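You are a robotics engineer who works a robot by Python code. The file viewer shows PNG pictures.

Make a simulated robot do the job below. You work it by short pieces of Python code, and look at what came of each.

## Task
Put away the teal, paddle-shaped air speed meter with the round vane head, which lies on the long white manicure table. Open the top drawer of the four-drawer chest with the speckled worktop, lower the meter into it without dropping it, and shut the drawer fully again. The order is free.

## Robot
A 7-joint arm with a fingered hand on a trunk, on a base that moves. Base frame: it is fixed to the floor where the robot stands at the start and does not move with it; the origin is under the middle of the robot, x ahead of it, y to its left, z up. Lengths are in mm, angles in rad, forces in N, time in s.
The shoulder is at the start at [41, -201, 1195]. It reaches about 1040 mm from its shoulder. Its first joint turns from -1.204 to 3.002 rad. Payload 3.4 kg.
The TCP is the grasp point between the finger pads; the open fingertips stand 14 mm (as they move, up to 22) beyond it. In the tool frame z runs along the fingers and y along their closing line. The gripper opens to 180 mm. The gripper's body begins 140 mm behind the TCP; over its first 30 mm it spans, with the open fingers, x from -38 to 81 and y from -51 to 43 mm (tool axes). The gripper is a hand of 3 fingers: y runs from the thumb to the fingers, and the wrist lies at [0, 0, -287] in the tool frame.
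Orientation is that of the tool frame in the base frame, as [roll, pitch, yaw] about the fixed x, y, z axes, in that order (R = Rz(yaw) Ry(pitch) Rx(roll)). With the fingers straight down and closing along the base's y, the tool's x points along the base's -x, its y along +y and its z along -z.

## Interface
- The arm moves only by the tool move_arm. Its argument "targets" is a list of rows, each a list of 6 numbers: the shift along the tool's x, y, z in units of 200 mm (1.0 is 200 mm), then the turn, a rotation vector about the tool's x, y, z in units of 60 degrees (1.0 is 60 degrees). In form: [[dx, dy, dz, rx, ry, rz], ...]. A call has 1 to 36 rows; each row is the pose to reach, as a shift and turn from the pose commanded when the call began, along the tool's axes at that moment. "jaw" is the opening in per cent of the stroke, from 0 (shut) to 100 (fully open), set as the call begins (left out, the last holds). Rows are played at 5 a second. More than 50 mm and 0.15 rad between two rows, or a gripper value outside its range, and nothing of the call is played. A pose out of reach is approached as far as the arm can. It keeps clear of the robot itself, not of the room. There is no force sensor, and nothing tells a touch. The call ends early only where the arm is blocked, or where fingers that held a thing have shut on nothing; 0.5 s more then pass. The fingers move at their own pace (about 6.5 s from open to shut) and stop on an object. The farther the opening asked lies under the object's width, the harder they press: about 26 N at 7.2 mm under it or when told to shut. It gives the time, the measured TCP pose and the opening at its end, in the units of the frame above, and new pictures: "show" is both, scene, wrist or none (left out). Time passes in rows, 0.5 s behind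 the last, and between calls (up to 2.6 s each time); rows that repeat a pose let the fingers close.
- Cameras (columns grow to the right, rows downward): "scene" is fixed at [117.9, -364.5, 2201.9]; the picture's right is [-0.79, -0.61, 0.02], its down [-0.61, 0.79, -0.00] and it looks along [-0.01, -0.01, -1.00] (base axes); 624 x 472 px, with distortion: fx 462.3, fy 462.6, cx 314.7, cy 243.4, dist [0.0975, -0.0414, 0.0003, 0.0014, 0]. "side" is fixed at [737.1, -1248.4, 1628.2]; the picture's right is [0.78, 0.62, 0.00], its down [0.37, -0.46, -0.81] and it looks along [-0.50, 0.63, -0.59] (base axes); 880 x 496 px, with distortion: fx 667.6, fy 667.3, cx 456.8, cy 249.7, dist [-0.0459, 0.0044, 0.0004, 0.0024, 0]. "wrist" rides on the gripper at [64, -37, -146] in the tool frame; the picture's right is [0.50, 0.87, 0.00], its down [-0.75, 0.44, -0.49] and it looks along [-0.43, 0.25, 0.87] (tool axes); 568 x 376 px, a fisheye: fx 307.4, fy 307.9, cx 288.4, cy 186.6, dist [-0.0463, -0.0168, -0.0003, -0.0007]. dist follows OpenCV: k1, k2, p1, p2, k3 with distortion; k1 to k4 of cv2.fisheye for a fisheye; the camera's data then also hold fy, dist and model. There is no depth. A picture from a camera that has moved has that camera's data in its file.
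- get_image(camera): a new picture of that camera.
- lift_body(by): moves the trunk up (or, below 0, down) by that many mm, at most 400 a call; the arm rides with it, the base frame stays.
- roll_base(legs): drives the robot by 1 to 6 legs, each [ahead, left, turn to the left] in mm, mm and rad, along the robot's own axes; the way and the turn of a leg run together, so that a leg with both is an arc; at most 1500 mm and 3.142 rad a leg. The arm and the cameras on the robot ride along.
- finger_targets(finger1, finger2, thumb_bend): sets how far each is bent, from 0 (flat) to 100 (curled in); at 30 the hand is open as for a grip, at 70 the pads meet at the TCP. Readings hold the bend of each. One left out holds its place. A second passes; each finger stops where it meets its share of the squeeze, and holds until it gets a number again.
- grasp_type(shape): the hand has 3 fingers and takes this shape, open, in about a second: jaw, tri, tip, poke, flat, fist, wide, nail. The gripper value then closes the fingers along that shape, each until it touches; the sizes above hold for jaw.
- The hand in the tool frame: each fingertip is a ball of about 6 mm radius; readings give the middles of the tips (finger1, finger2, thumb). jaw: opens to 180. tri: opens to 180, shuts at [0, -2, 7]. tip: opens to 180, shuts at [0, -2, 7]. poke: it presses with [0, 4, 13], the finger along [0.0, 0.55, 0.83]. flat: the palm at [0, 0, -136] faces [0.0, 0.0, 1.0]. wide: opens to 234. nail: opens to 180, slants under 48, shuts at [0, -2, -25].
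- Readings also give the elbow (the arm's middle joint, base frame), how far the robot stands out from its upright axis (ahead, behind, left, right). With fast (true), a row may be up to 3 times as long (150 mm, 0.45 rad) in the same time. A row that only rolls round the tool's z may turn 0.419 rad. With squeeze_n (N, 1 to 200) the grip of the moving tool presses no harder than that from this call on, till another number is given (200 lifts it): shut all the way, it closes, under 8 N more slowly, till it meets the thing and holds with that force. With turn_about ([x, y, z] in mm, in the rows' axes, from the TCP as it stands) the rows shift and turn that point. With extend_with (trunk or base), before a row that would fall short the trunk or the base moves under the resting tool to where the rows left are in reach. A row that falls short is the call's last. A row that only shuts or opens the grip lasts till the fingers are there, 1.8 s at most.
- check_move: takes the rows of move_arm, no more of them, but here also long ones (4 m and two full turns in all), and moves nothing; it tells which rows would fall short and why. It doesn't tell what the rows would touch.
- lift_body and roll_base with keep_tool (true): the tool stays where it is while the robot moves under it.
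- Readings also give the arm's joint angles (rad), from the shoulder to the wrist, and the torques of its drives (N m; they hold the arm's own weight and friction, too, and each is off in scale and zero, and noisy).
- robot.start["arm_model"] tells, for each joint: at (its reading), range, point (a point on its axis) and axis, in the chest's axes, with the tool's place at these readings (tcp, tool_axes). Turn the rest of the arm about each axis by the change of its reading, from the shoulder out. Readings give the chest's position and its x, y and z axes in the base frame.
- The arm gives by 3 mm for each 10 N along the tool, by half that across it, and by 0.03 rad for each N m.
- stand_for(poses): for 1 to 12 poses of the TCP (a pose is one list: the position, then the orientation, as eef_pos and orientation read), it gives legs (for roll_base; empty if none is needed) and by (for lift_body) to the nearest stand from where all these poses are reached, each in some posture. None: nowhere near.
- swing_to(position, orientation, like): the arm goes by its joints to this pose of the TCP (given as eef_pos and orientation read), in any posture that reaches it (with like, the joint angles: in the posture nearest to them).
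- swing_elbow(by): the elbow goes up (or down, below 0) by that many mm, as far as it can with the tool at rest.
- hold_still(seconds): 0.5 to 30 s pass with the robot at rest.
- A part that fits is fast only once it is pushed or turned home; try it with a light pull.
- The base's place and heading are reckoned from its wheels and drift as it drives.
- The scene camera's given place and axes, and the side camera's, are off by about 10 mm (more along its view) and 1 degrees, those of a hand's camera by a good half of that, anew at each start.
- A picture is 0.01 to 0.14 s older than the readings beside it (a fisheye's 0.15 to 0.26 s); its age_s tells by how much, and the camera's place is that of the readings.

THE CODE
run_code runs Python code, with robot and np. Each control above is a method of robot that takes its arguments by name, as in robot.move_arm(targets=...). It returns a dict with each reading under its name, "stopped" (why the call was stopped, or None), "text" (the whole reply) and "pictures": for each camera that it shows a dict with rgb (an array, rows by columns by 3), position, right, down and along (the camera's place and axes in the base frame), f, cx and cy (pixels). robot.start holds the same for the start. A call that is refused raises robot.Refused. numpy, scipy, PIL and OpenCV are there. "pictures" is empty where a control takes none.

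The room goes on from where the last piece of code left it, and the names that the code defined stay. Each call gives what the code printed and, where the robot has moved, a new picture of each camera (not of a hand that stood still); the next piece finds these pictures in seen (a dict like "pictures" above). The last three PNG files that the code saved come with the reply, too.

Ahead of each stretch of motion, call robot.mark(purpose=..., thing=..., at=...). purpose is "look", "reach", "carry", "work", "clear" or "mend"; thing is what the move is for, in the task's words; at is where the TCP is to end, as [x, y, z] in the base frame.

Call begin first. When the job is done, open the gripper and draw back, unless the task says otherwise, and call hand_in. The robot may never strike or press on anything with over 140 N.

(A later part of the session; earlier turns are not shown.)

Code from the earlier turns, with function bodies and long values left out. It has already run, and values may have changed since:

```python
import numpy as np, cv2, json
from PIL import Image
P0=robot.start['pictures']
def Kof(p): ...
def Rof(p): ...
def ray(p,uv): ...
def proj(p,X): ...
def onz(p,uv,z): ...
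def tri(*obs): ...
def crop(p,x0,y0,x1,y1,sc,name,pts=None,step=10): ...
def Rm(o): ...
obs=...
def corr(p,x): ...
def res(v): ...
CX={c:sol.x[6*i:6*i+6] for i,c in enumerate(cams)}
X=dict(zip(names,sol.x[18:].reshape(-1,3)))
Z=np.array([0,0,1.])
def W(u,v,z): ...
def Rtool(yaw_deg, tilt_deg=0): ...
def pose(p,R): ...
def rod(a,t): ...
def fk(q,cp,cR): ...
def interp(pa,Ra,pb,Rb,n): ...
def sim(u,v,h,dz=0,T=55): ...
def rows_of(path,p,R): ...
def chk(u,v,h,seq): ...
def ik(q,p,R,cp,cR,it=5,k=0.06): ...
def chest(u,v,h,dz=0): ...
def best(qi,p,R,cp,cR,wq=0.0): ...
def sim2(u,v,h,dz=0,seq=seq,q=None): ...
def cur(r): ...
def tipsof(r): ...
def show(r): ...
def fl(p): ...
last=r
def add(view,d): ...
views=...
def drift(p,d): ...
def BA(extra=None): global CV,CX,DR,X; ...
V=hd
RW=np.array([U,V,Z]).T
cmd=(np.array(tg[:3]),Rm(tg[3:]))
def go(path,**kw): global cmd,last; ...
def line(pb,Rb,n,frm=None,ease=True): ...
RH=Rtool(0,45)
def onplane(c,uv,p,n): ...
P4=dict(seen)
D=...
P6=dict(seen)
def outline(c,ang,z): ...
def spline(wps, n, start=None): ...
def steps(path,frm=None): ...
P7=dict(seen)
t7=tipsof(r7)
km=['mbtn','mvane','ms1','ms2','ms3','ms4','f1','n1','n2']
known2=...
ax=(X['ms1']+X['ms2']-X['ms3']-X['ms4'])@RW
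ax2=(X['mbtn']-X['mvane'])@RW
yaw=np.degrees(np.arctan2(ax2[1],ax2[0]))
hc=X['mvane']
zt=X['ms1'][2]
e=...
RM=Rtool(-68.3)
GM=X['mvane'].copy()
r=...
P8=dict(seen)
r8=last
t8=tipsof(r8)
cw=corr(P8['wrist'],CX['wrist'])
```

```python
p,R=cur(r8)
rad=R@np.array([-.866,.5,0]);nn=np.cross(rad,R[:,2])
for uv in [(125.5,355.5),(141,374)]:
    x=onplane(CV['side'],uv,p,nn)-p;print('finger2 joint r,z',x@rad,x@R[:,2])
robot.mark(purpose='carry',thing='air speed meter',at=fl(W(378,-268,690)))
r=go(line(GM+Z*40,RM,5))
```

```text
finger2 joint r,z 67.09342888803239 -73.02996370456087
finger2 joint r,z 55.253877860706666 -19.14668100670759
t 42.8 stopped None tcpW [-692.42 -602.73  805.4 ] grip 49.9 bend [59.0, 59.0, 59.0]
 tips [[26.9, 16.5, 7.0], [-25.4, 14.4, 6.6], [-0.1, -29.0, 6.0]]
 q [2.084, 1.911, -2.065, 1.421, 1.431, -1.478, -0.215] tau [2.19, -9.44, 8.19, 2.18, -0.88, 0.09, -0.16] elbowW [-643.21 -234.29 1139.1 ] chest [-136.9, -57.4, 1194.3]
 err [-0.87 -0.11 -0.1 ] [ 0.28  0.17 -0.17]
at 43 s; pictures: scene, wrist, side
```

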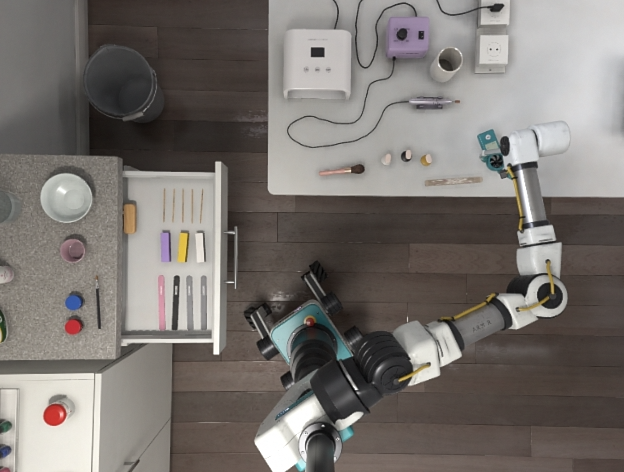

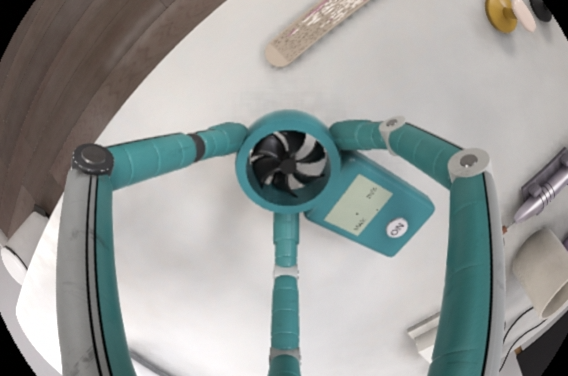

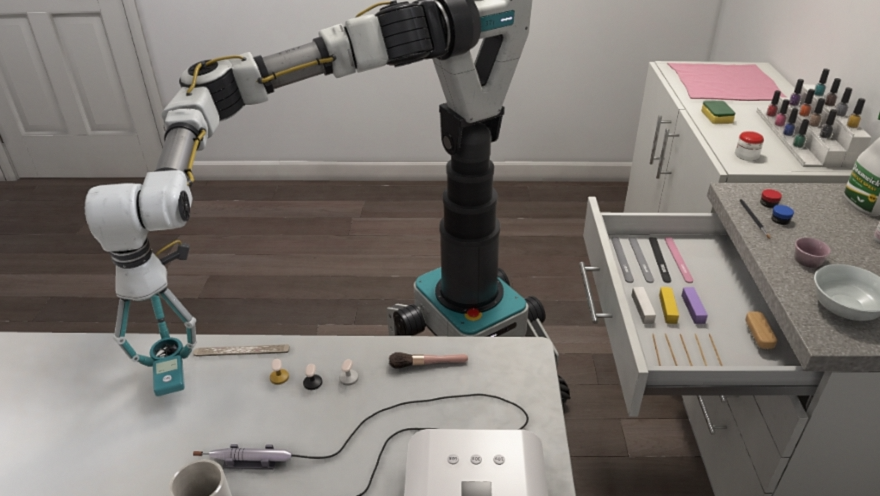

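```python
P9=dict(seen);r9=last
c=cmd[0]@RW
wp=[(c[0],c[1],c[2],-68.3,0),(-640,-598,845,-65,0),(-400,-570,852,-50,0),(-120,-510,850,-30,0),(130,-385,835,-12,0),(285,-283,812,-1,0),(318,-268,770,0,0)]
path=spline(wp,34);print(steps(path))
ck=robot.check_move(targets=rows_of(path+[(W(378,-268,730),Rtool(0)),(W(378,-268,688),Rtool(0))],*cmd));print(ck['text'])
if ck['text'].startswith('every'):
    robot.mark(purpose='carry',thing='air speed meter',at=fl(W(378,-268,690)))
    r=go(path)
```

```text
(np.float64(46.83985278583777), np.float64(0.05445531250150386))
every row is in reach
fingertips at the last pose, as now bent (base frame): [[460.0, 43.0, 681.0], [491.0, 0.0, 681.0], [440.0, -5.0, 682.0]]
t 50.6 stopped None tcpW [ 317.71 -266.27  770.3 ] grip 49.3 bend [59.0, 59.0, 59.0]
 tips [[27.0, 16.4, 7.4], [-26.1, 16.4, 7.7], [-0.1, -29.0, 6.0]]
 q [1.639, -0.101, -1.932, 1.442, 1.614, -1.21, 0.578] tau [26.49, 0.56, 7.22, 0.08, -1.12, 0.28, 0.01] elbowW [ -18.25 -364.12 1184.  ] chest [-130.7, -52.9, 1195.3]
 err [-0.29  1.73  0.3 ] [ 0.17 -0.03 -0.12]
at 51 s; pictures: scene, wrist, side
```

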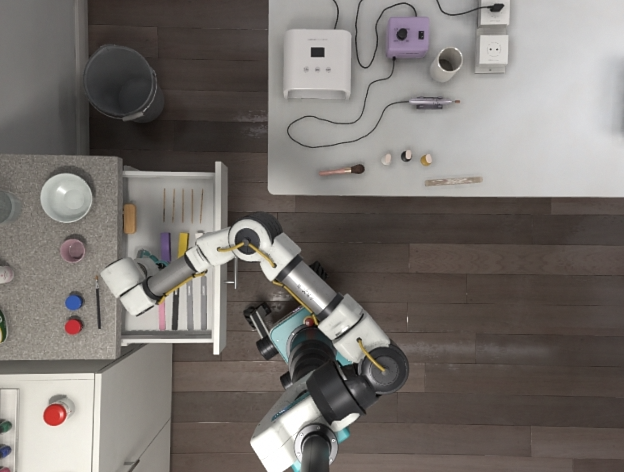

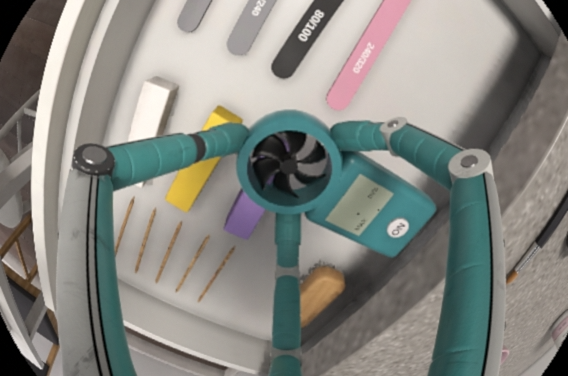

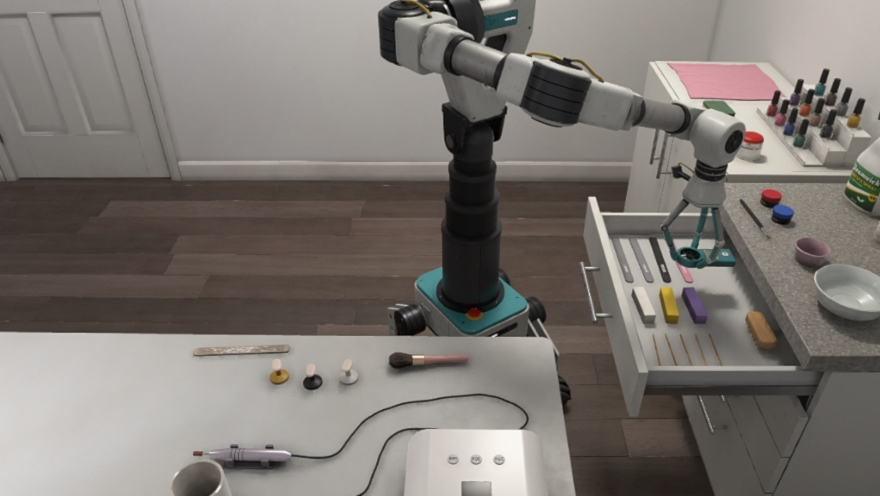

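```python
P10=dict(seen);r10=last
cw=corr(P10['wrist'],CX['wrist'])
q=dict(P10['wrist']);q['rgb']=np.clip((q['rgb']/255.)**0.6*290-25,0,255).astype(np.uint8)
crop(q,100,0,400,340,4,'a.png',step=20)
crop(q,280,0,568,376,3,'b.png',step=20,pts=proj(cw,[W(500,v,673) for v in range(-450,-50,50)]+[W(436.5,v,761) for v in range(-450,-50,25)]))
crop(P10['side'],650,170,790,330,7,'c.png',pts=proj(CV['side'],tipsof(r10)))
```

```text
at 51 s; pictures: a.png, b.png, c.png
```

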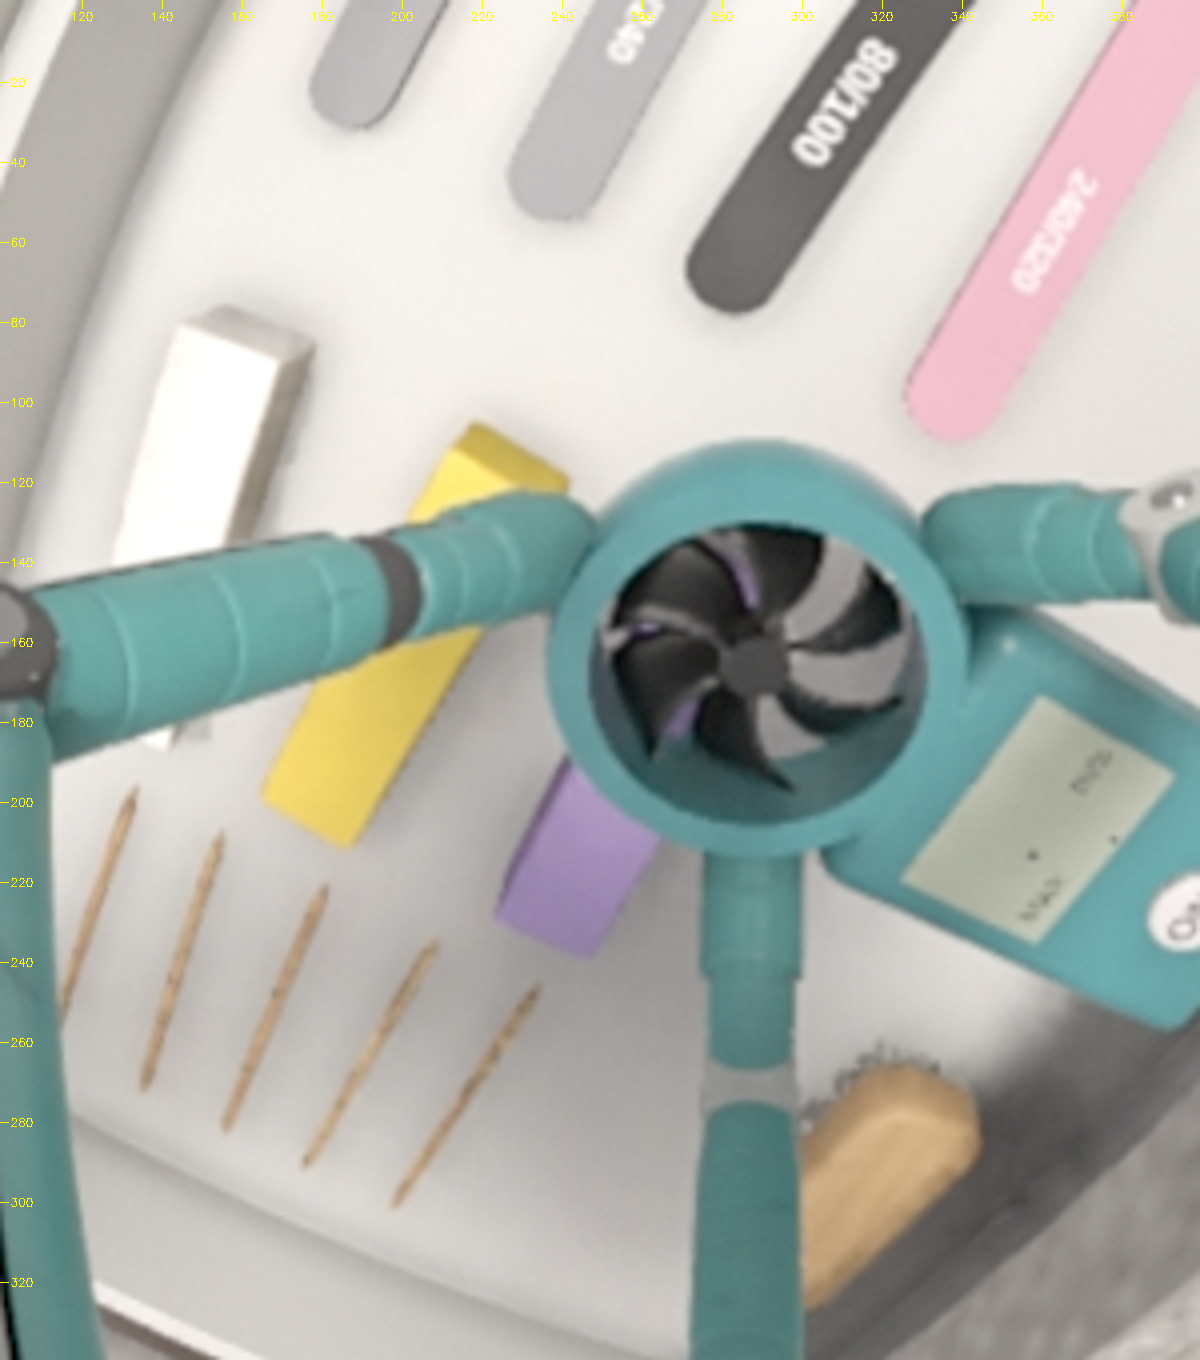

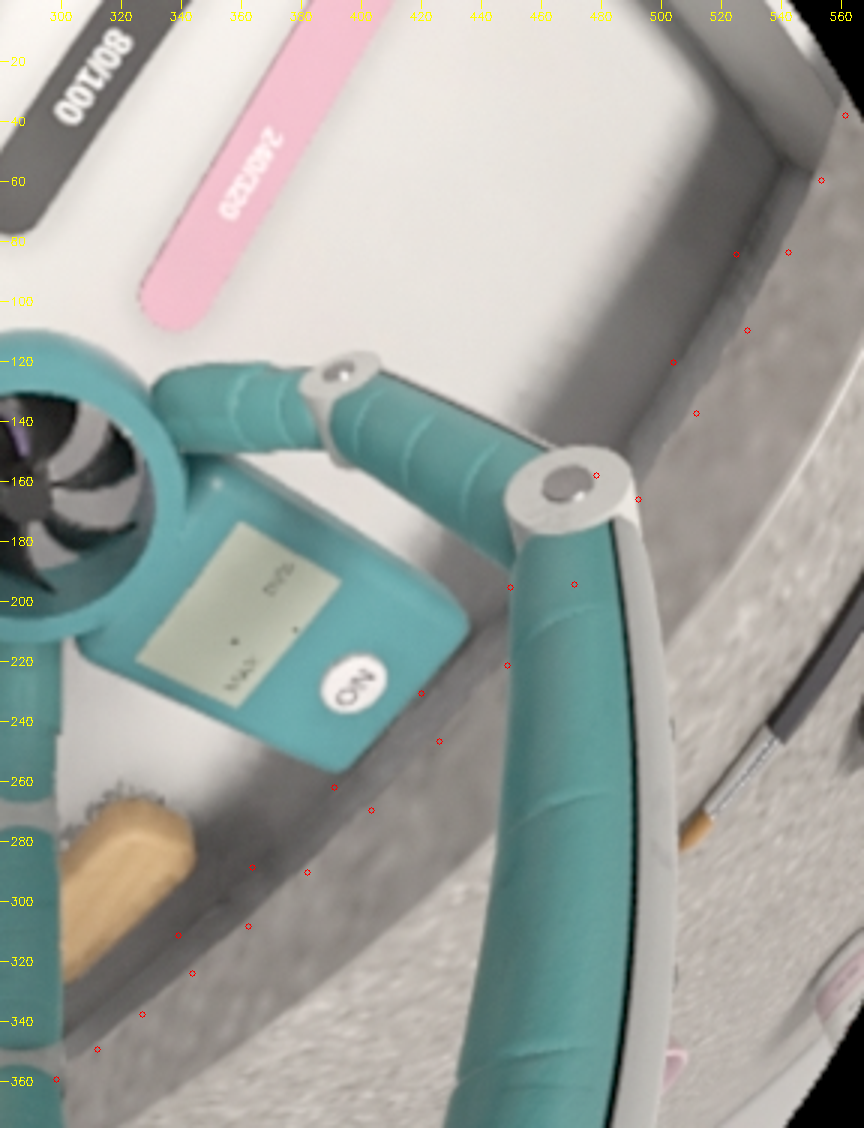

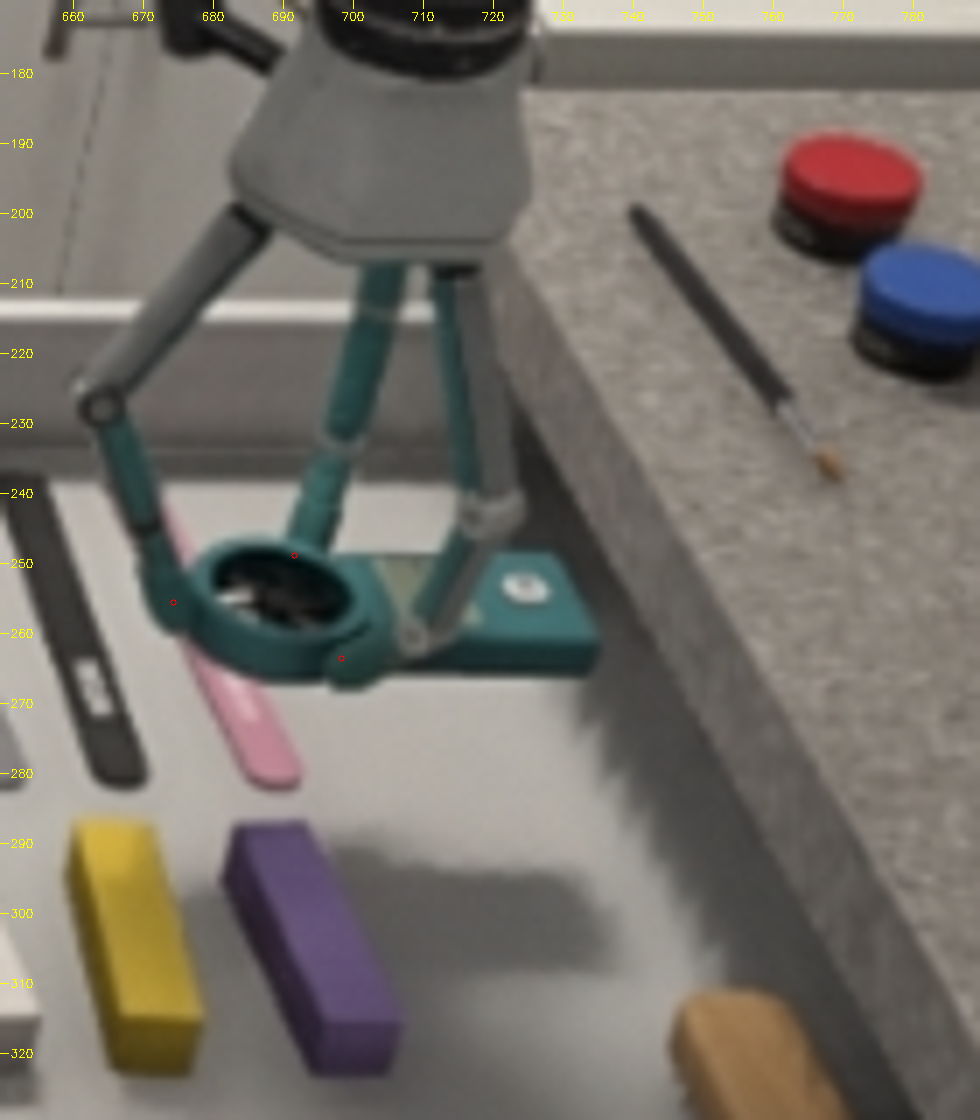

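```python
obs.update(dict(
dpink=dict(scene=(160.5,290),side=(683.7,268.3),w10=(363.3,57.3)),
dblack=dict(scene=(175.7,290),side=(662.8,268),w10=(310.8,25.3)),
ds5=dict(scene=(163.2,222.2),side=(708.8,333),w10=(234.5,245.5)),
ds3=dict(scene=(182.2,222.3),side=(679.7,333),w10=(181,220.5)),
ds1=dict(scene=(199.8,223),side=(652.5,333.3),w10=(133.5,196)),
dpur=dict(scene=(160,232.3),side=(707,314.5),w10=(247,239.8)),
dyel=dict(scene=(179.3,232.2),side=(678.3,314.8),w10=(186.3,212.3)),
hbtn=dict(side=(724.6,253.4),w10=(397.5,227))))
views['w10']=(P10['wrist'],'wrist',0)
add('w8',dict(f1=(262,71)));views['w8']=(P8['wrist'],'wrist',0)
BA()
for k in ['dpink','dblack','ds5','ds3','ds1','dpur','dyel','hbtn','mbtn','f1','wtn','wtnb','h1n']: print(k,X[k]@RW)
p,R=cur(r10);print('button in tool',R.T@(X['hbtn']-p));p,R=cur(r8);print('at grasp',R.T@(X['mbtn']-p))
print('block bottom',onplane(CV['side'],(700,323),X['dpur'],V)@RW,onplane(CV['side'],(671,323.2),X['dyel'],V)@RW)
p,R=cur(r10)
print('meter bottom',R.T@(onplane(CV['side'],(722,266.2),X['hbtn']-21*R[:,0],R[:,0])-p))
for uv in [(530,90),(510,127),(430,232),(380,283)]: print('worktop lower edge',onz(CV['w10'],uv,761)@RW)
for uv in [(560,131),(527,181),(430,274),(380,325)]: print('worktop upper edge',onz(CV['w10'],uv,797.5)@RW)
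```

```text
scene [-3.3   1.81  1.46] [-0.45  0.13 -0.47]
side [ 4.13 -0.74  8.74] [0.35 0.21 0.29]
wrist [1.99 3.86 3.42] [ 0.09 -0.06 -0.42]
drift [-0.49 -3.57] -0.5988304457277572 cost 43.86529094786863 2.996511138734718
dpink [ 344.53 -194.5   675.18]
dblack [ 296.44 -195.01  676.16]
ds5 [ 339.84 -413.45  673.22]
ds3 [ 278.68 -413.74  673.4 ]
ds1 [ 222.08 -413.94  673.18]
dpur [ 341.56 -381.09  696.28]
dyel [ 280.54 -382.39  696.38]
hbtn [ 396.15 -267.54  772.39]
mbtn [-663.53 -673.59  770.23]
f1 [-672.13 -557.07  752.14]
wtn [ 436.6  -603.03  797.78]
wtnb [ 435.68 -603.86  761.24]
h1n [ 425.92 -404.47  698.11]
button in tool [-1.1  78.44 -2.04]
at grasp [-0.62 75.41 -3.75]
block bottom [ 331.19 -381.09  672.26] [ 269.16 -382.39  672.65]
meter bottom [-22.1   70.41  17.11]
worktop lower edge [ 429.17 -138.27  761.  ]
worktop lower edge [ 430.59 -170.58  761.  ]
worktop lower edge [ 430.88 -263.82  761.  ]
worktop lower edge [ 430.52 -319.58  761.  ]
worktop upper edge [ 437.27 -151.1   797.5 ]
worktop upper edge [ 434.79 -191.82  797.5 ]
worktop upper edge [ 421.59 -273.57  797.5 ]
worktop upper edge [ 427.26 -327.02  797.5 ]
at 51 s; pictures: none, as the robot has not moved
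```

```python
wp=[(318,-268,770,0,0),(325,-267,746,0,0),(350,-266,734,0,0),(373,-266,723,0,0),(378,-266,705,0,0),(378,-266,688,0,0)]
path=spline(wp,15);print(steps(path))
robot.mark(purpose='carry',thing='air speed meter',at=fl(path[-1][0]))
r=go(path)
P11={c:robot.get_image(camera=c)['pictures'][c] for c in('side','wrist')};r11=last
crop(P11['side'],660,210,790,340,7,'c.png',pts=proj(CV['side'],tipsof(r11)))
crop(P11['wrist'],190,40,450,280,5,'a.png',step=20)
```

```text
(np.float64(11.079757414177978), np.float64(0.0))
t 54.0 stopped None tcpW [ 379.37 -265.31  688.1 ] grip 48.9 bend [59.0, 59.0, 59.0]
 tips [[27.0, 16.4, 7.4], [-26.1, 16.4, 7.7], [-0.3, -27.8, 7.3]]
 q [1.428, -0.337, -1.967, 0.934, 1.597, -1.189, 0.349] tau [26.41, -3.62, 5.54, -0.38, -0.95, 0.26, -0.12] elbowW [  33.71 -280.98 1106.8 ] chest [-130.6, -52.0, 1196.1]
 err [1.37 0.69 0.1 ] [ 0.17 -0.03 -0.12]
at 54 s; pictures: scene, wrist, side, c.png, a.png
```

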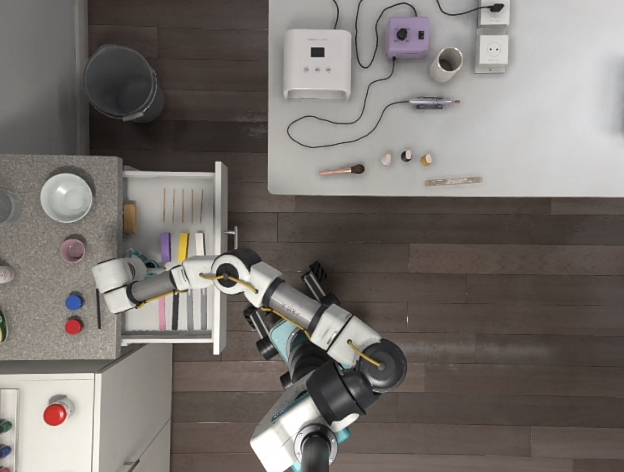

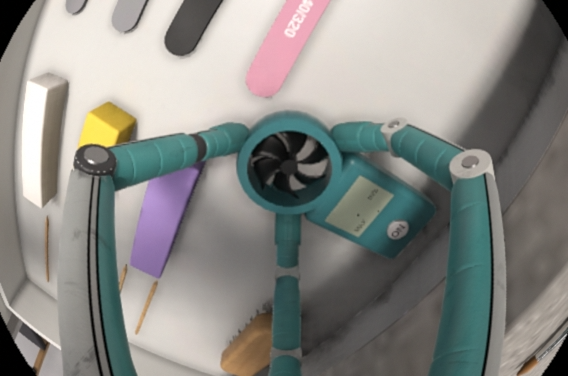

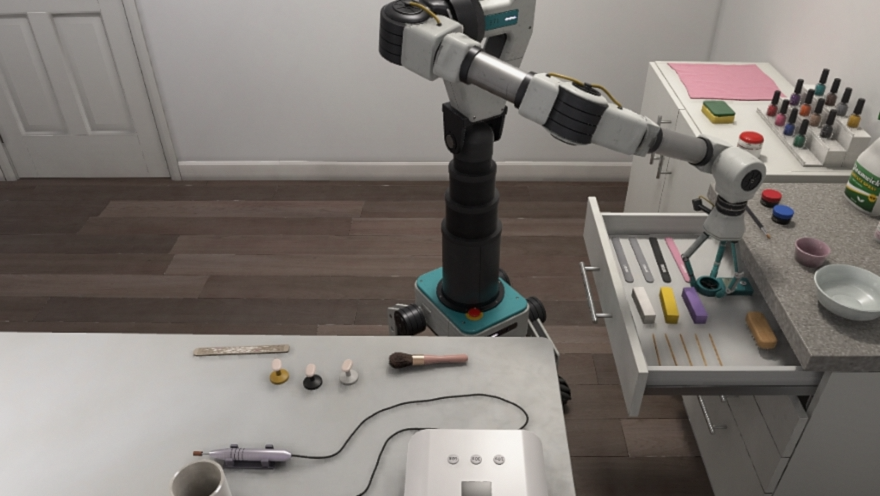

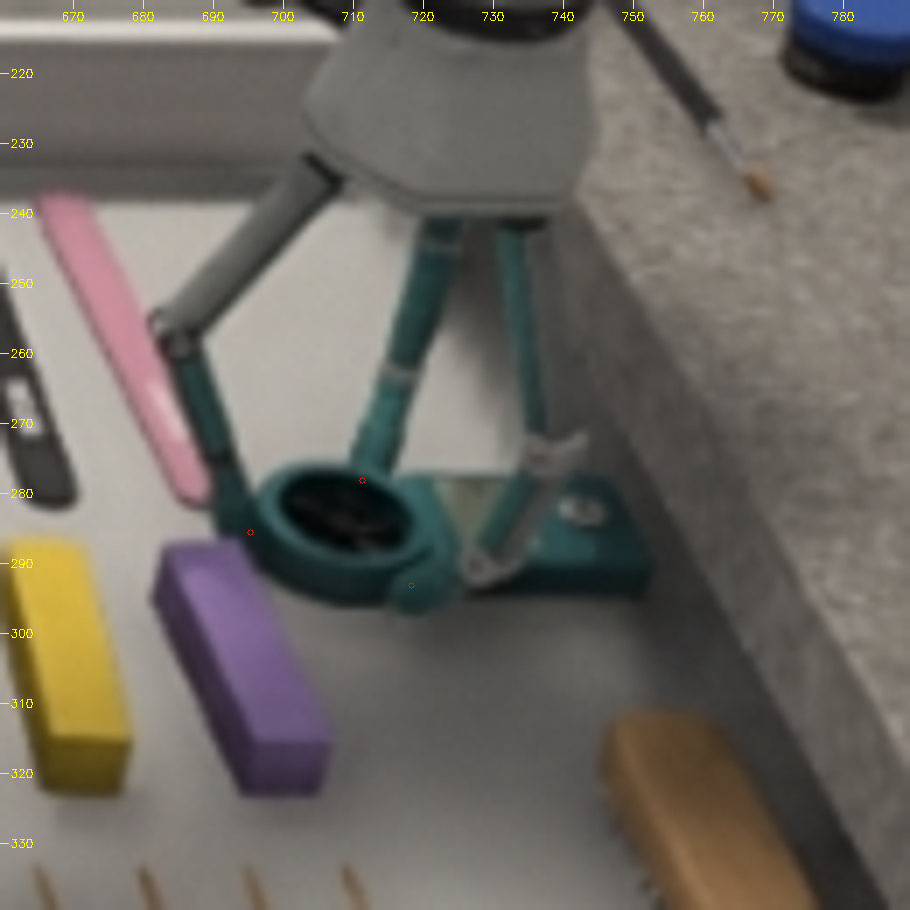

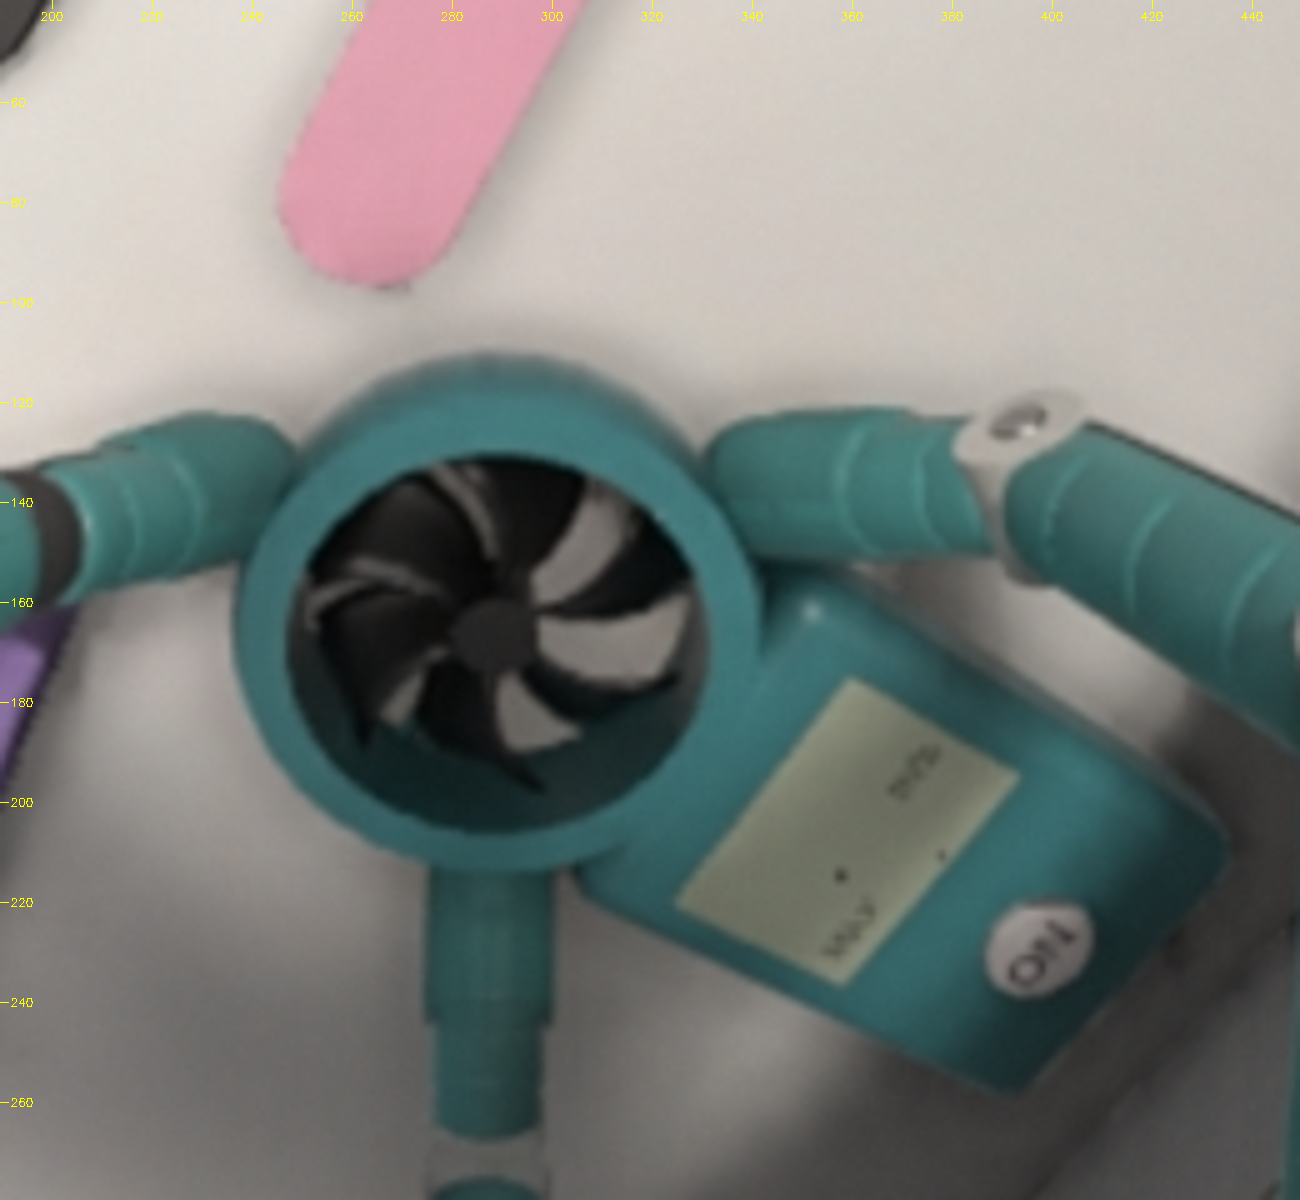

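```python
robot.mark(purpose='clear',thing='air speed meter',at=fl(W(374,-266,745)))
r=go([cmd],jaw=40)
if r['grip_width']>66:
    r=go(spline([(378,-266,688,0,0),(378,-266,715,0,0),(374,-266,745,0,0)],5))
P12={c:robot.get_image(camera=c)['pictures'][c] for c in('side','scene')}
a=np.hstack([P6['side']['rgb'][190:425,570:790],P12['side']['rgb'][190:425,570:790]])
Image.fromarray(a).resize((1320,705),Image.BICUBIC).save('a.png')
def shift(a,b,box):
    x0,y0,x1,y1=box;g=lambda p:cv2.cvtColor(p['rgb'][y0:y1,x0:x1],cv2.COLOR_RGB2GRAY).astype(np.float32)
    M=np.eye(2,3,dtype=np.float32);cc,M=cv2.findTransformECC(g(a),g(b),M,cv2.MOTION_TRANSLATION);return cc,M[:,2]
print(shift(P6['side'],P12['side'],(610,340,660,420)))
```

```text
t 55.3 stopped None tcpW [ 379.51 -265.29  688.3 ] grip 71.9 bend [54.0, 54.0, 54.0]
 tips [[37.7, 21.4, 6.6], [-35.8, 20.9, 6.9], [-0.3, -42.9, 6.4]]
 q [1.428, -0.337, -1.967, 0.935, 1.597, -1.187, 0.349] tau [26.21, -2.25, 5.51, 0.21, -0.89, 0.11, -0.11] elbowW [  33.97 -284.8  1107.7 ] chest [-130.8, -52.0, 1196.2]
 err [1.51 0.71 0.3 ] [ 0.17 -0.15 -0.12]
t 56.7 stopped None tcpW [ 374.93 -265.74  745.1 ] grip 71.4 bend [54.0, 54.0, 54.0]
 tips [[37.7, 21.4, 6.6], [-35.8, 20.9, 6.9], [0.4, -42.9, 7.8]]
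 q [1.546, -0.276, -1.925, 1.096, 1.637, -1.23, 0.417] tau [26.81, -1.06, 6.82, 0.27, -0.82, 0.08, -0.11] elbowW [  23.78 -309.77 1148.9 ] chest [-130.7, -52.1, 1195.7]
 err [0.93 0.26 0.1 ] [ 0.17 -0.15 -0.12]
(0.9682813011619855, array([-0.18,  0.41], dtype=float32))
at 57 s; pictures: scene, wrist, side, a.png
```

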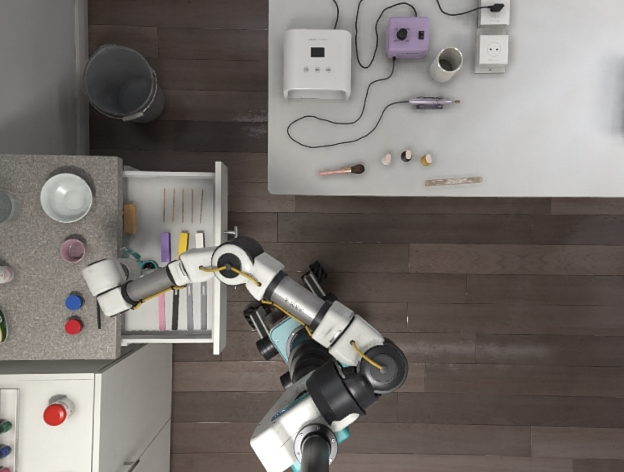

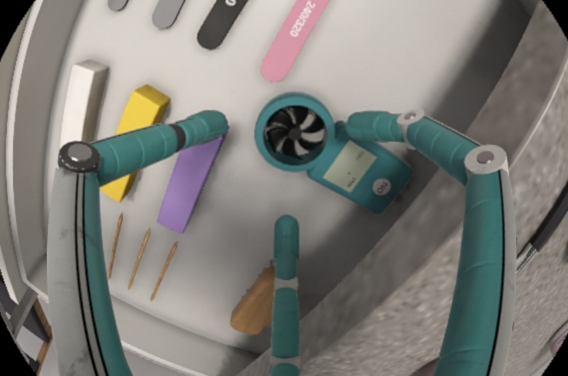

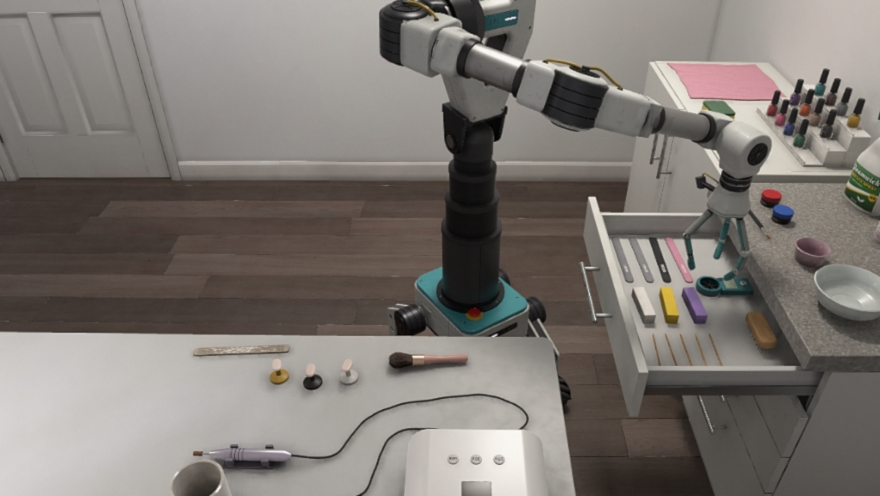

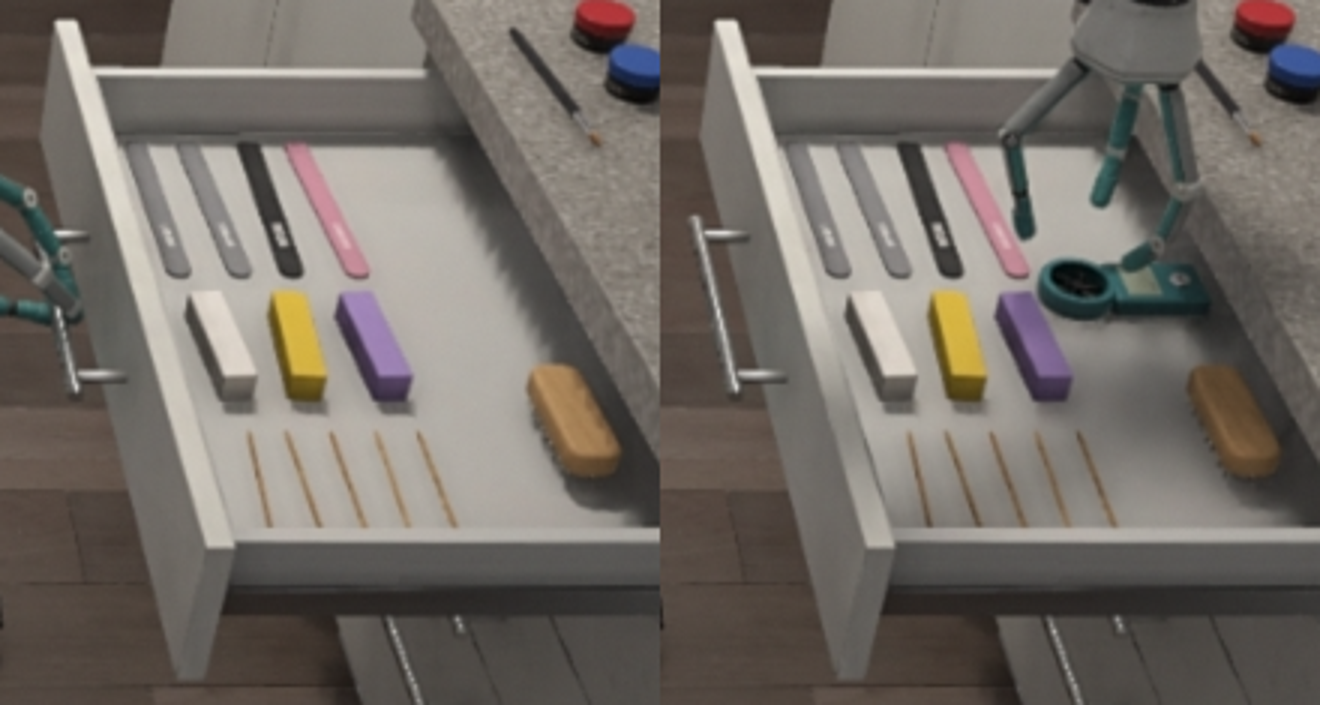

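```python
wp=[(374,-266,745,0,0),(335,-272,795,0,3),(230,-288,824,0,17),(120,-301,815,0,35),(76,-304.7,765,0,45),(82,-304.7,724,0,45),(108,-304.7,696,0,45)]
path=spline(wp,24);print(steps(path))
ck=robot.check_move(targets=rows_of(path+[(W(270,-304.7,696),RH),(W(440,-304.7,696),RH),(W(340,-304.7,796),RH)],*cmd));print(ck['text'])
if ck['text'].startswith('every'):
    robot.mark(purpose='reach',thing='handle of the top drawer',at=fl(path[-1][0]))
    r=go(path,jaw=26)
```

```text
(np.float64(27.173773853862997), np.float64(0.0777021560592061))
every row is in reach
fingertips at the last pose, as now bent (base frame): [[449.0, 2.0, 807.0], [492.0, -57.0, 806.0], [435.0, -55.0, 760.0]]
t 61.9 stopped None tcpW [ 107.92 -305.65  696.2 ] grip 45.5 bend [59.0, 60.0, 60.0]
 tips [[25.8, 14.8, 7.1], [-26.3, 15.4, 7.1], [0.2, -29.6, 8.6]]
 q [1.058, 0.906, -2.012, 2.138, -0.12, -0.569, 1.166] tau [15.42, 3.48, 5.15, 7.21, -0.97, 0.46, 0.0] elbowW [-405.53 -427.08 1039.2 ] chest [-134.0, -56.7, 1195.6]
 err [-0.08 -0.95  0.2 ] [ 0.23 -0.01 -0.12]
at 62 s; pictures: scene, wrist, side
```

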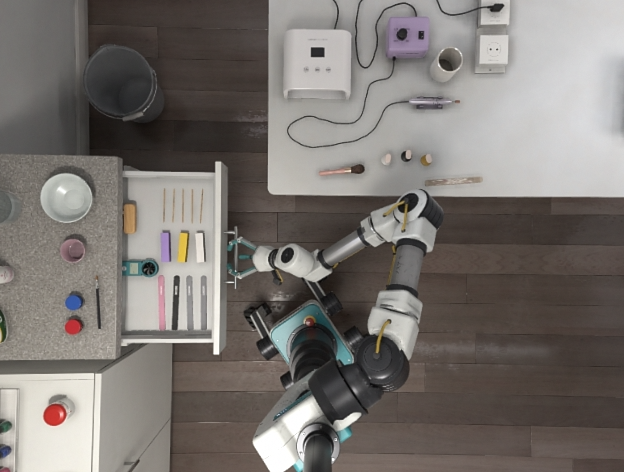

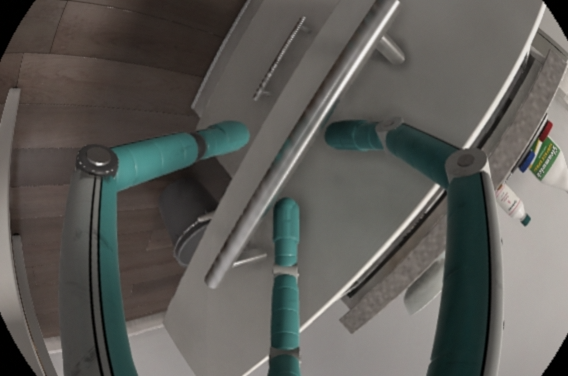

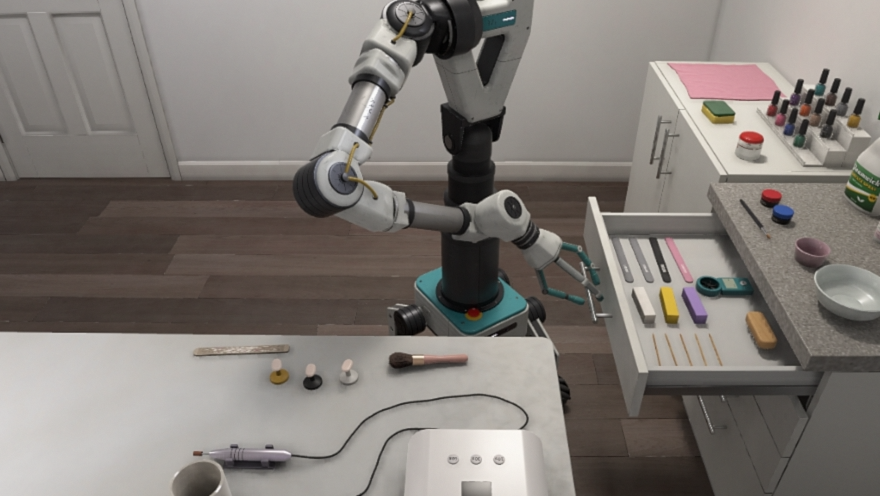

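```python
E=W(438,-304.7,696.5)
robot.mark(purpose='work',thing='top drawer (push it shut)',at=fl(E))
r=go([cmd],jaw=0,squeeze_n=200)
if not r['stopped']: r=go(line(E,RH,24))
P13={c:robot.get_image(camera=c)['pictures'][c] for c in('side','scene','wrist')};r13=last
a=np.hstack([P0['side']['rgb'][340:450,770:860],P13['side']['rgb'][340:450,770:860]])
Image.fromarray(a).resize((1440,880),Image.BICUBIC).save('a.png')
a=np.hstack([P4['wrist']['rgb'][:,70:470],P13['wrist']['rgb'][:,70:470]])
Image.fromarray(a).resize((1600,752),Image.BICUBIC).save('b.png')
```

```text
t 64.5 stopped None tcpW [ 107.92 -305.65  693.3 ] grip 0.1 bend [71.0, 71.0, 72.0]
 tips [[2.9, 3.5, 7.1], [-4.0, 3.5, 5.9], [0.4, -3.8, 5.9]]
 q [1.056, 0.902, -2.011, 2.133, -0.122, -0.567, 1.166] tau [16.11, 4.75, 6.26, 9.1, -1.52, 0.61, 0.03] elbowW [-401.59 -427.16 1037.8 ] chest [-132.6, -56.4, 1193.9]
 err [-0.08 -0.95 -2.7 ] [ 0.17  0.05 -0.18]
t 69.9 stopped None tcpW [ 438.18 -305.06  696.1 ] grip 5.0 bend [71.0, 70.0, 67.0]
 tips [[3.4, -0.3, 7.2], [-5.2, 1.0, 6.7], [0.1, -10.4, 7.4]]
 q [1.265, 0.089, -2.004, 1.363, 0.447, -0.469, 1.107] tau [25.55, -2.71, 7.38, 2.52, -0.85, 0.36, -0.07] elbowW [ -95.1  -386.06 1043.1 ] chest [-130.4, -53.3, 1195.7]
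 err [ 0.18 -0.36 -0.4 ] [ 0.23  0.05 -0.18]
at 70 s; pictures: scene, wrist, side, a.png, b.png
```

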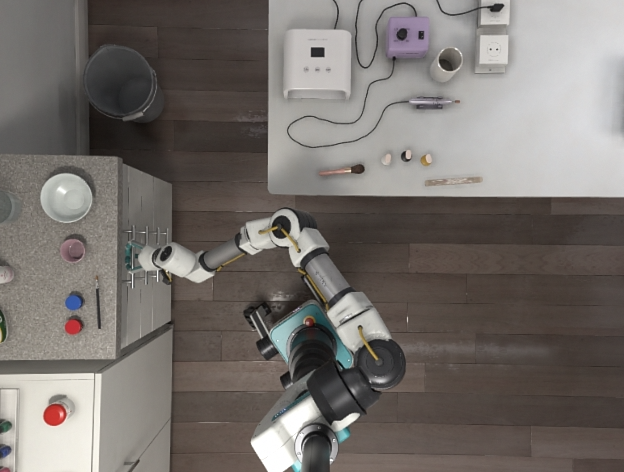

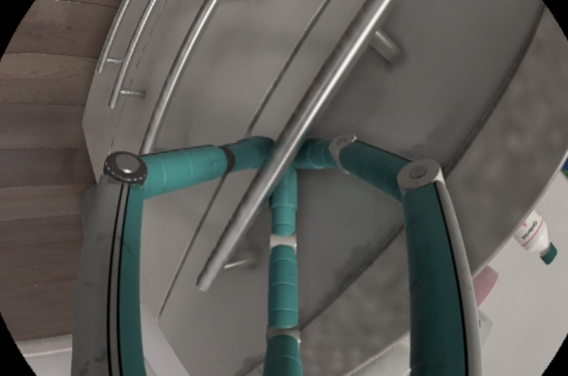

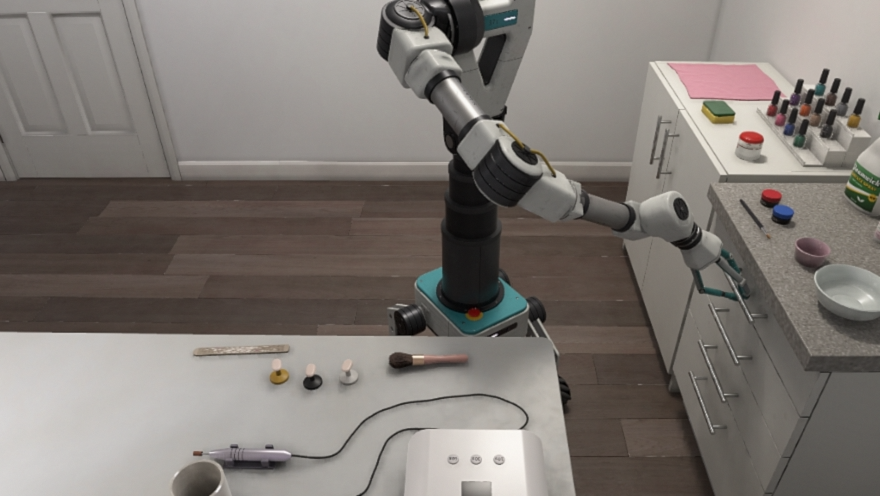

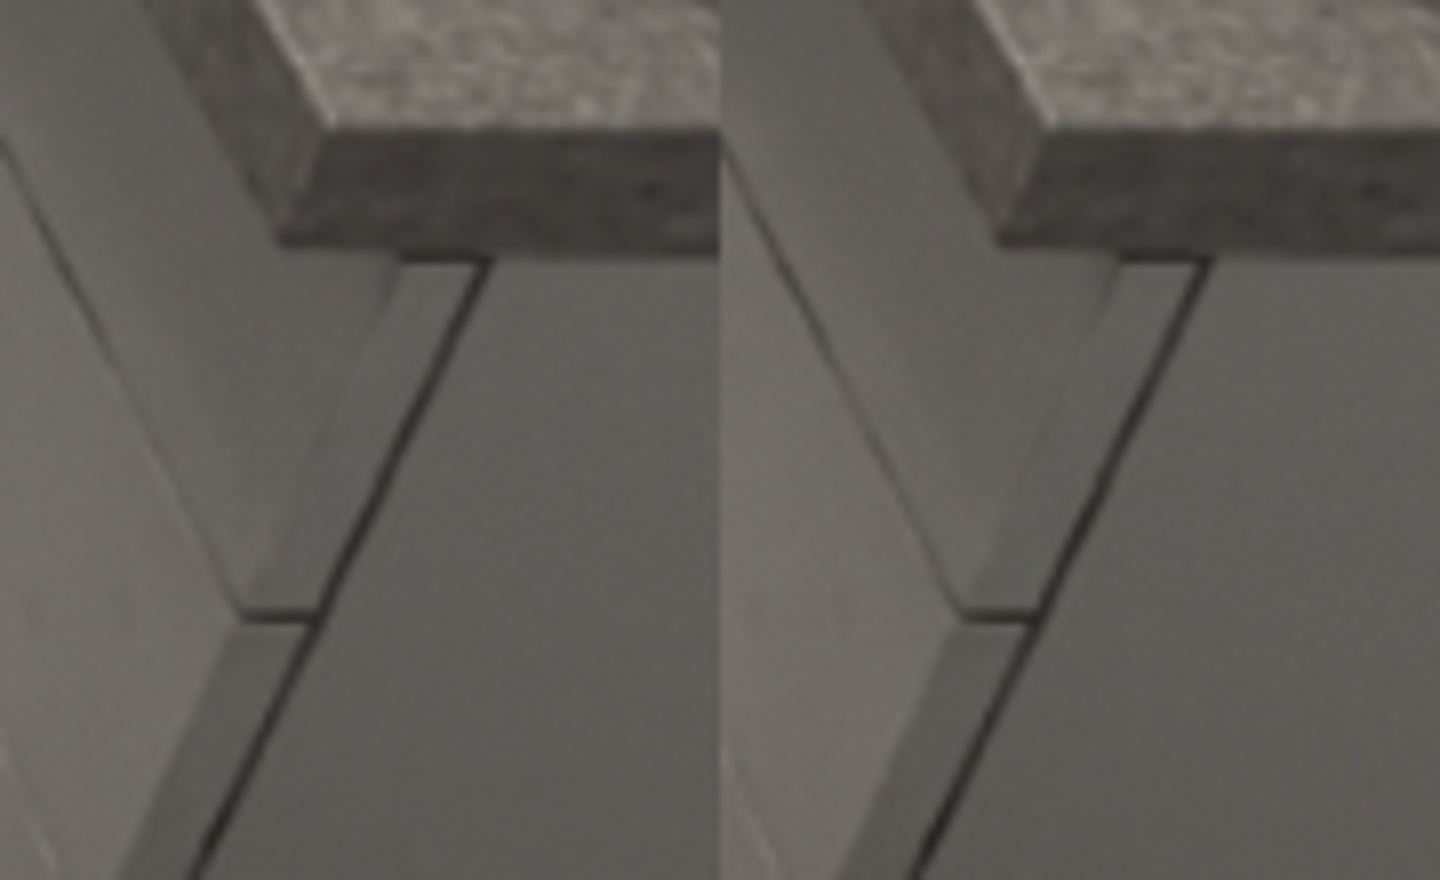

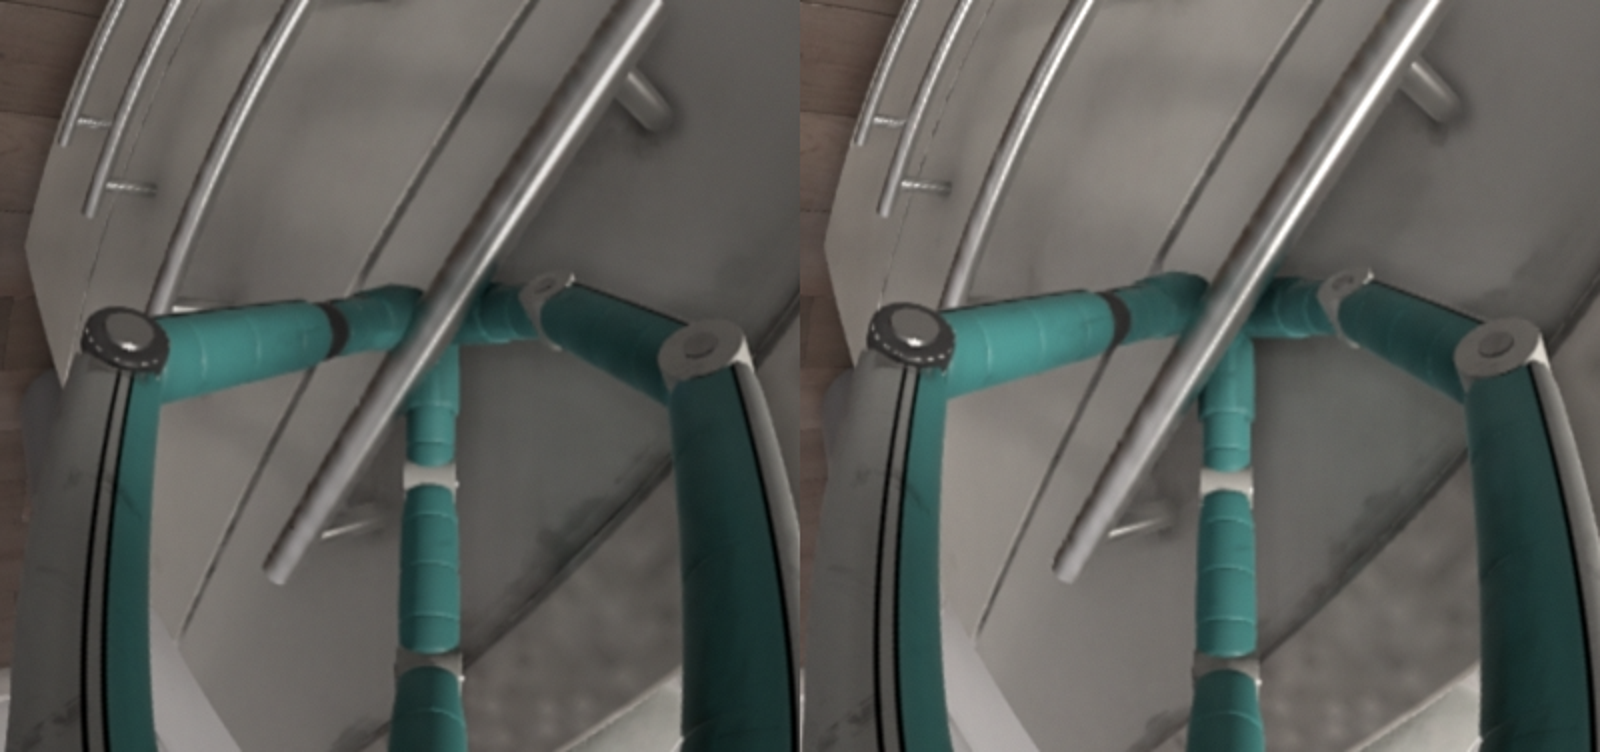

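```python
F=W(315,-304.7,818)
robot.mark(purpose='clear',thing='handle of the top drawer',at=fl(F))
r=go([(W(436,-304.7,696.8),RH)],jaw=24)
if r['grip_width']>35 and not r['stopped']: r=go(line(F,RH,10),jaw=55)
P14={c:robot.get_image(camera=c)['pictures'][c] for c in('side','scene','wrist')}
print('handle',shift(P0['side'],P14['side'],(738,295,772,328)),'seam',shift(P0['side'],P14['side'],(805,375,835,412)),'ref',shift(P0['side'],P14['side'],(720,340,756,370)))
a=np.hstack([P0['side']['rgb'][250:450,690:860],P14['side']['rgb'][250:450,690:860]])
Image.fromarray(a).resize((1360,800),Image.BICUBIC).save('a.png')
d=np.abs(P0['scene']['rgb'].astype(int)-P14['scene']['rgb']).clip(0,85)*3
Image.fromarray(d.astype(np.uint8)).resize((1248,944)).save('b.png')
```

```text
t 70.8 stopped None tcpW [ 436.24 -303.98  696.3 ] grip 47.1 bend [60.0, 60.0, 60.0]
 tips [[26.3, 14.3, 6.9], [-26.0, 13.7, 6.8], [-0.3, -30.6, 6.7]]
 q [1.265, 0.096, -2.002, 1.372, 0.442, -0.473, 1.108] tau [26.42, -2.35, 7.16, 2.37, -0.69, 0.45, -0.14] elbowW [ -94.85 -384.88 1041.3 ] chest [-130.3, -53.3, 1195.7]
 err [ 0.24  0.72 -0.5 ] [ 0.23  0.05 -0.18]
t 73.4 stopped None tcpW [ 315.3  -305.55  817.5 ] grip 98.2 bend [48.0, 48.0, 48.0]
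 tips [[48.6, 27.4, 7.4], [-47.9, 27.6, 6.8], [0.0, -56.4, 7.0]]
 q [1.477, 0.442, -1.997, 1.991, 0.428, -0.698, 1.183] tau [23.44, 0.47, 7.63, 3.73, -1.05, 0.27, 0.01] elbowW [-199.73 -459.15 1123.  ] chest [-132.3, -55.0, 1194.1]
 err [ 0.3  -0.85 -0.5 ] [ 0.23  0.05 -0.18]
handle (0.9948268205741694, array([-0.03, -0.04], dtype=float32)) seam (0.6595422131217795, array([ 0.13, -0.56], dtype=float32)) ref (0.9800491288422227, array([-0.01, -0.03], dtype=float32))
at 73 s; pictures: scene, wrist, side, a.png, b.png
```

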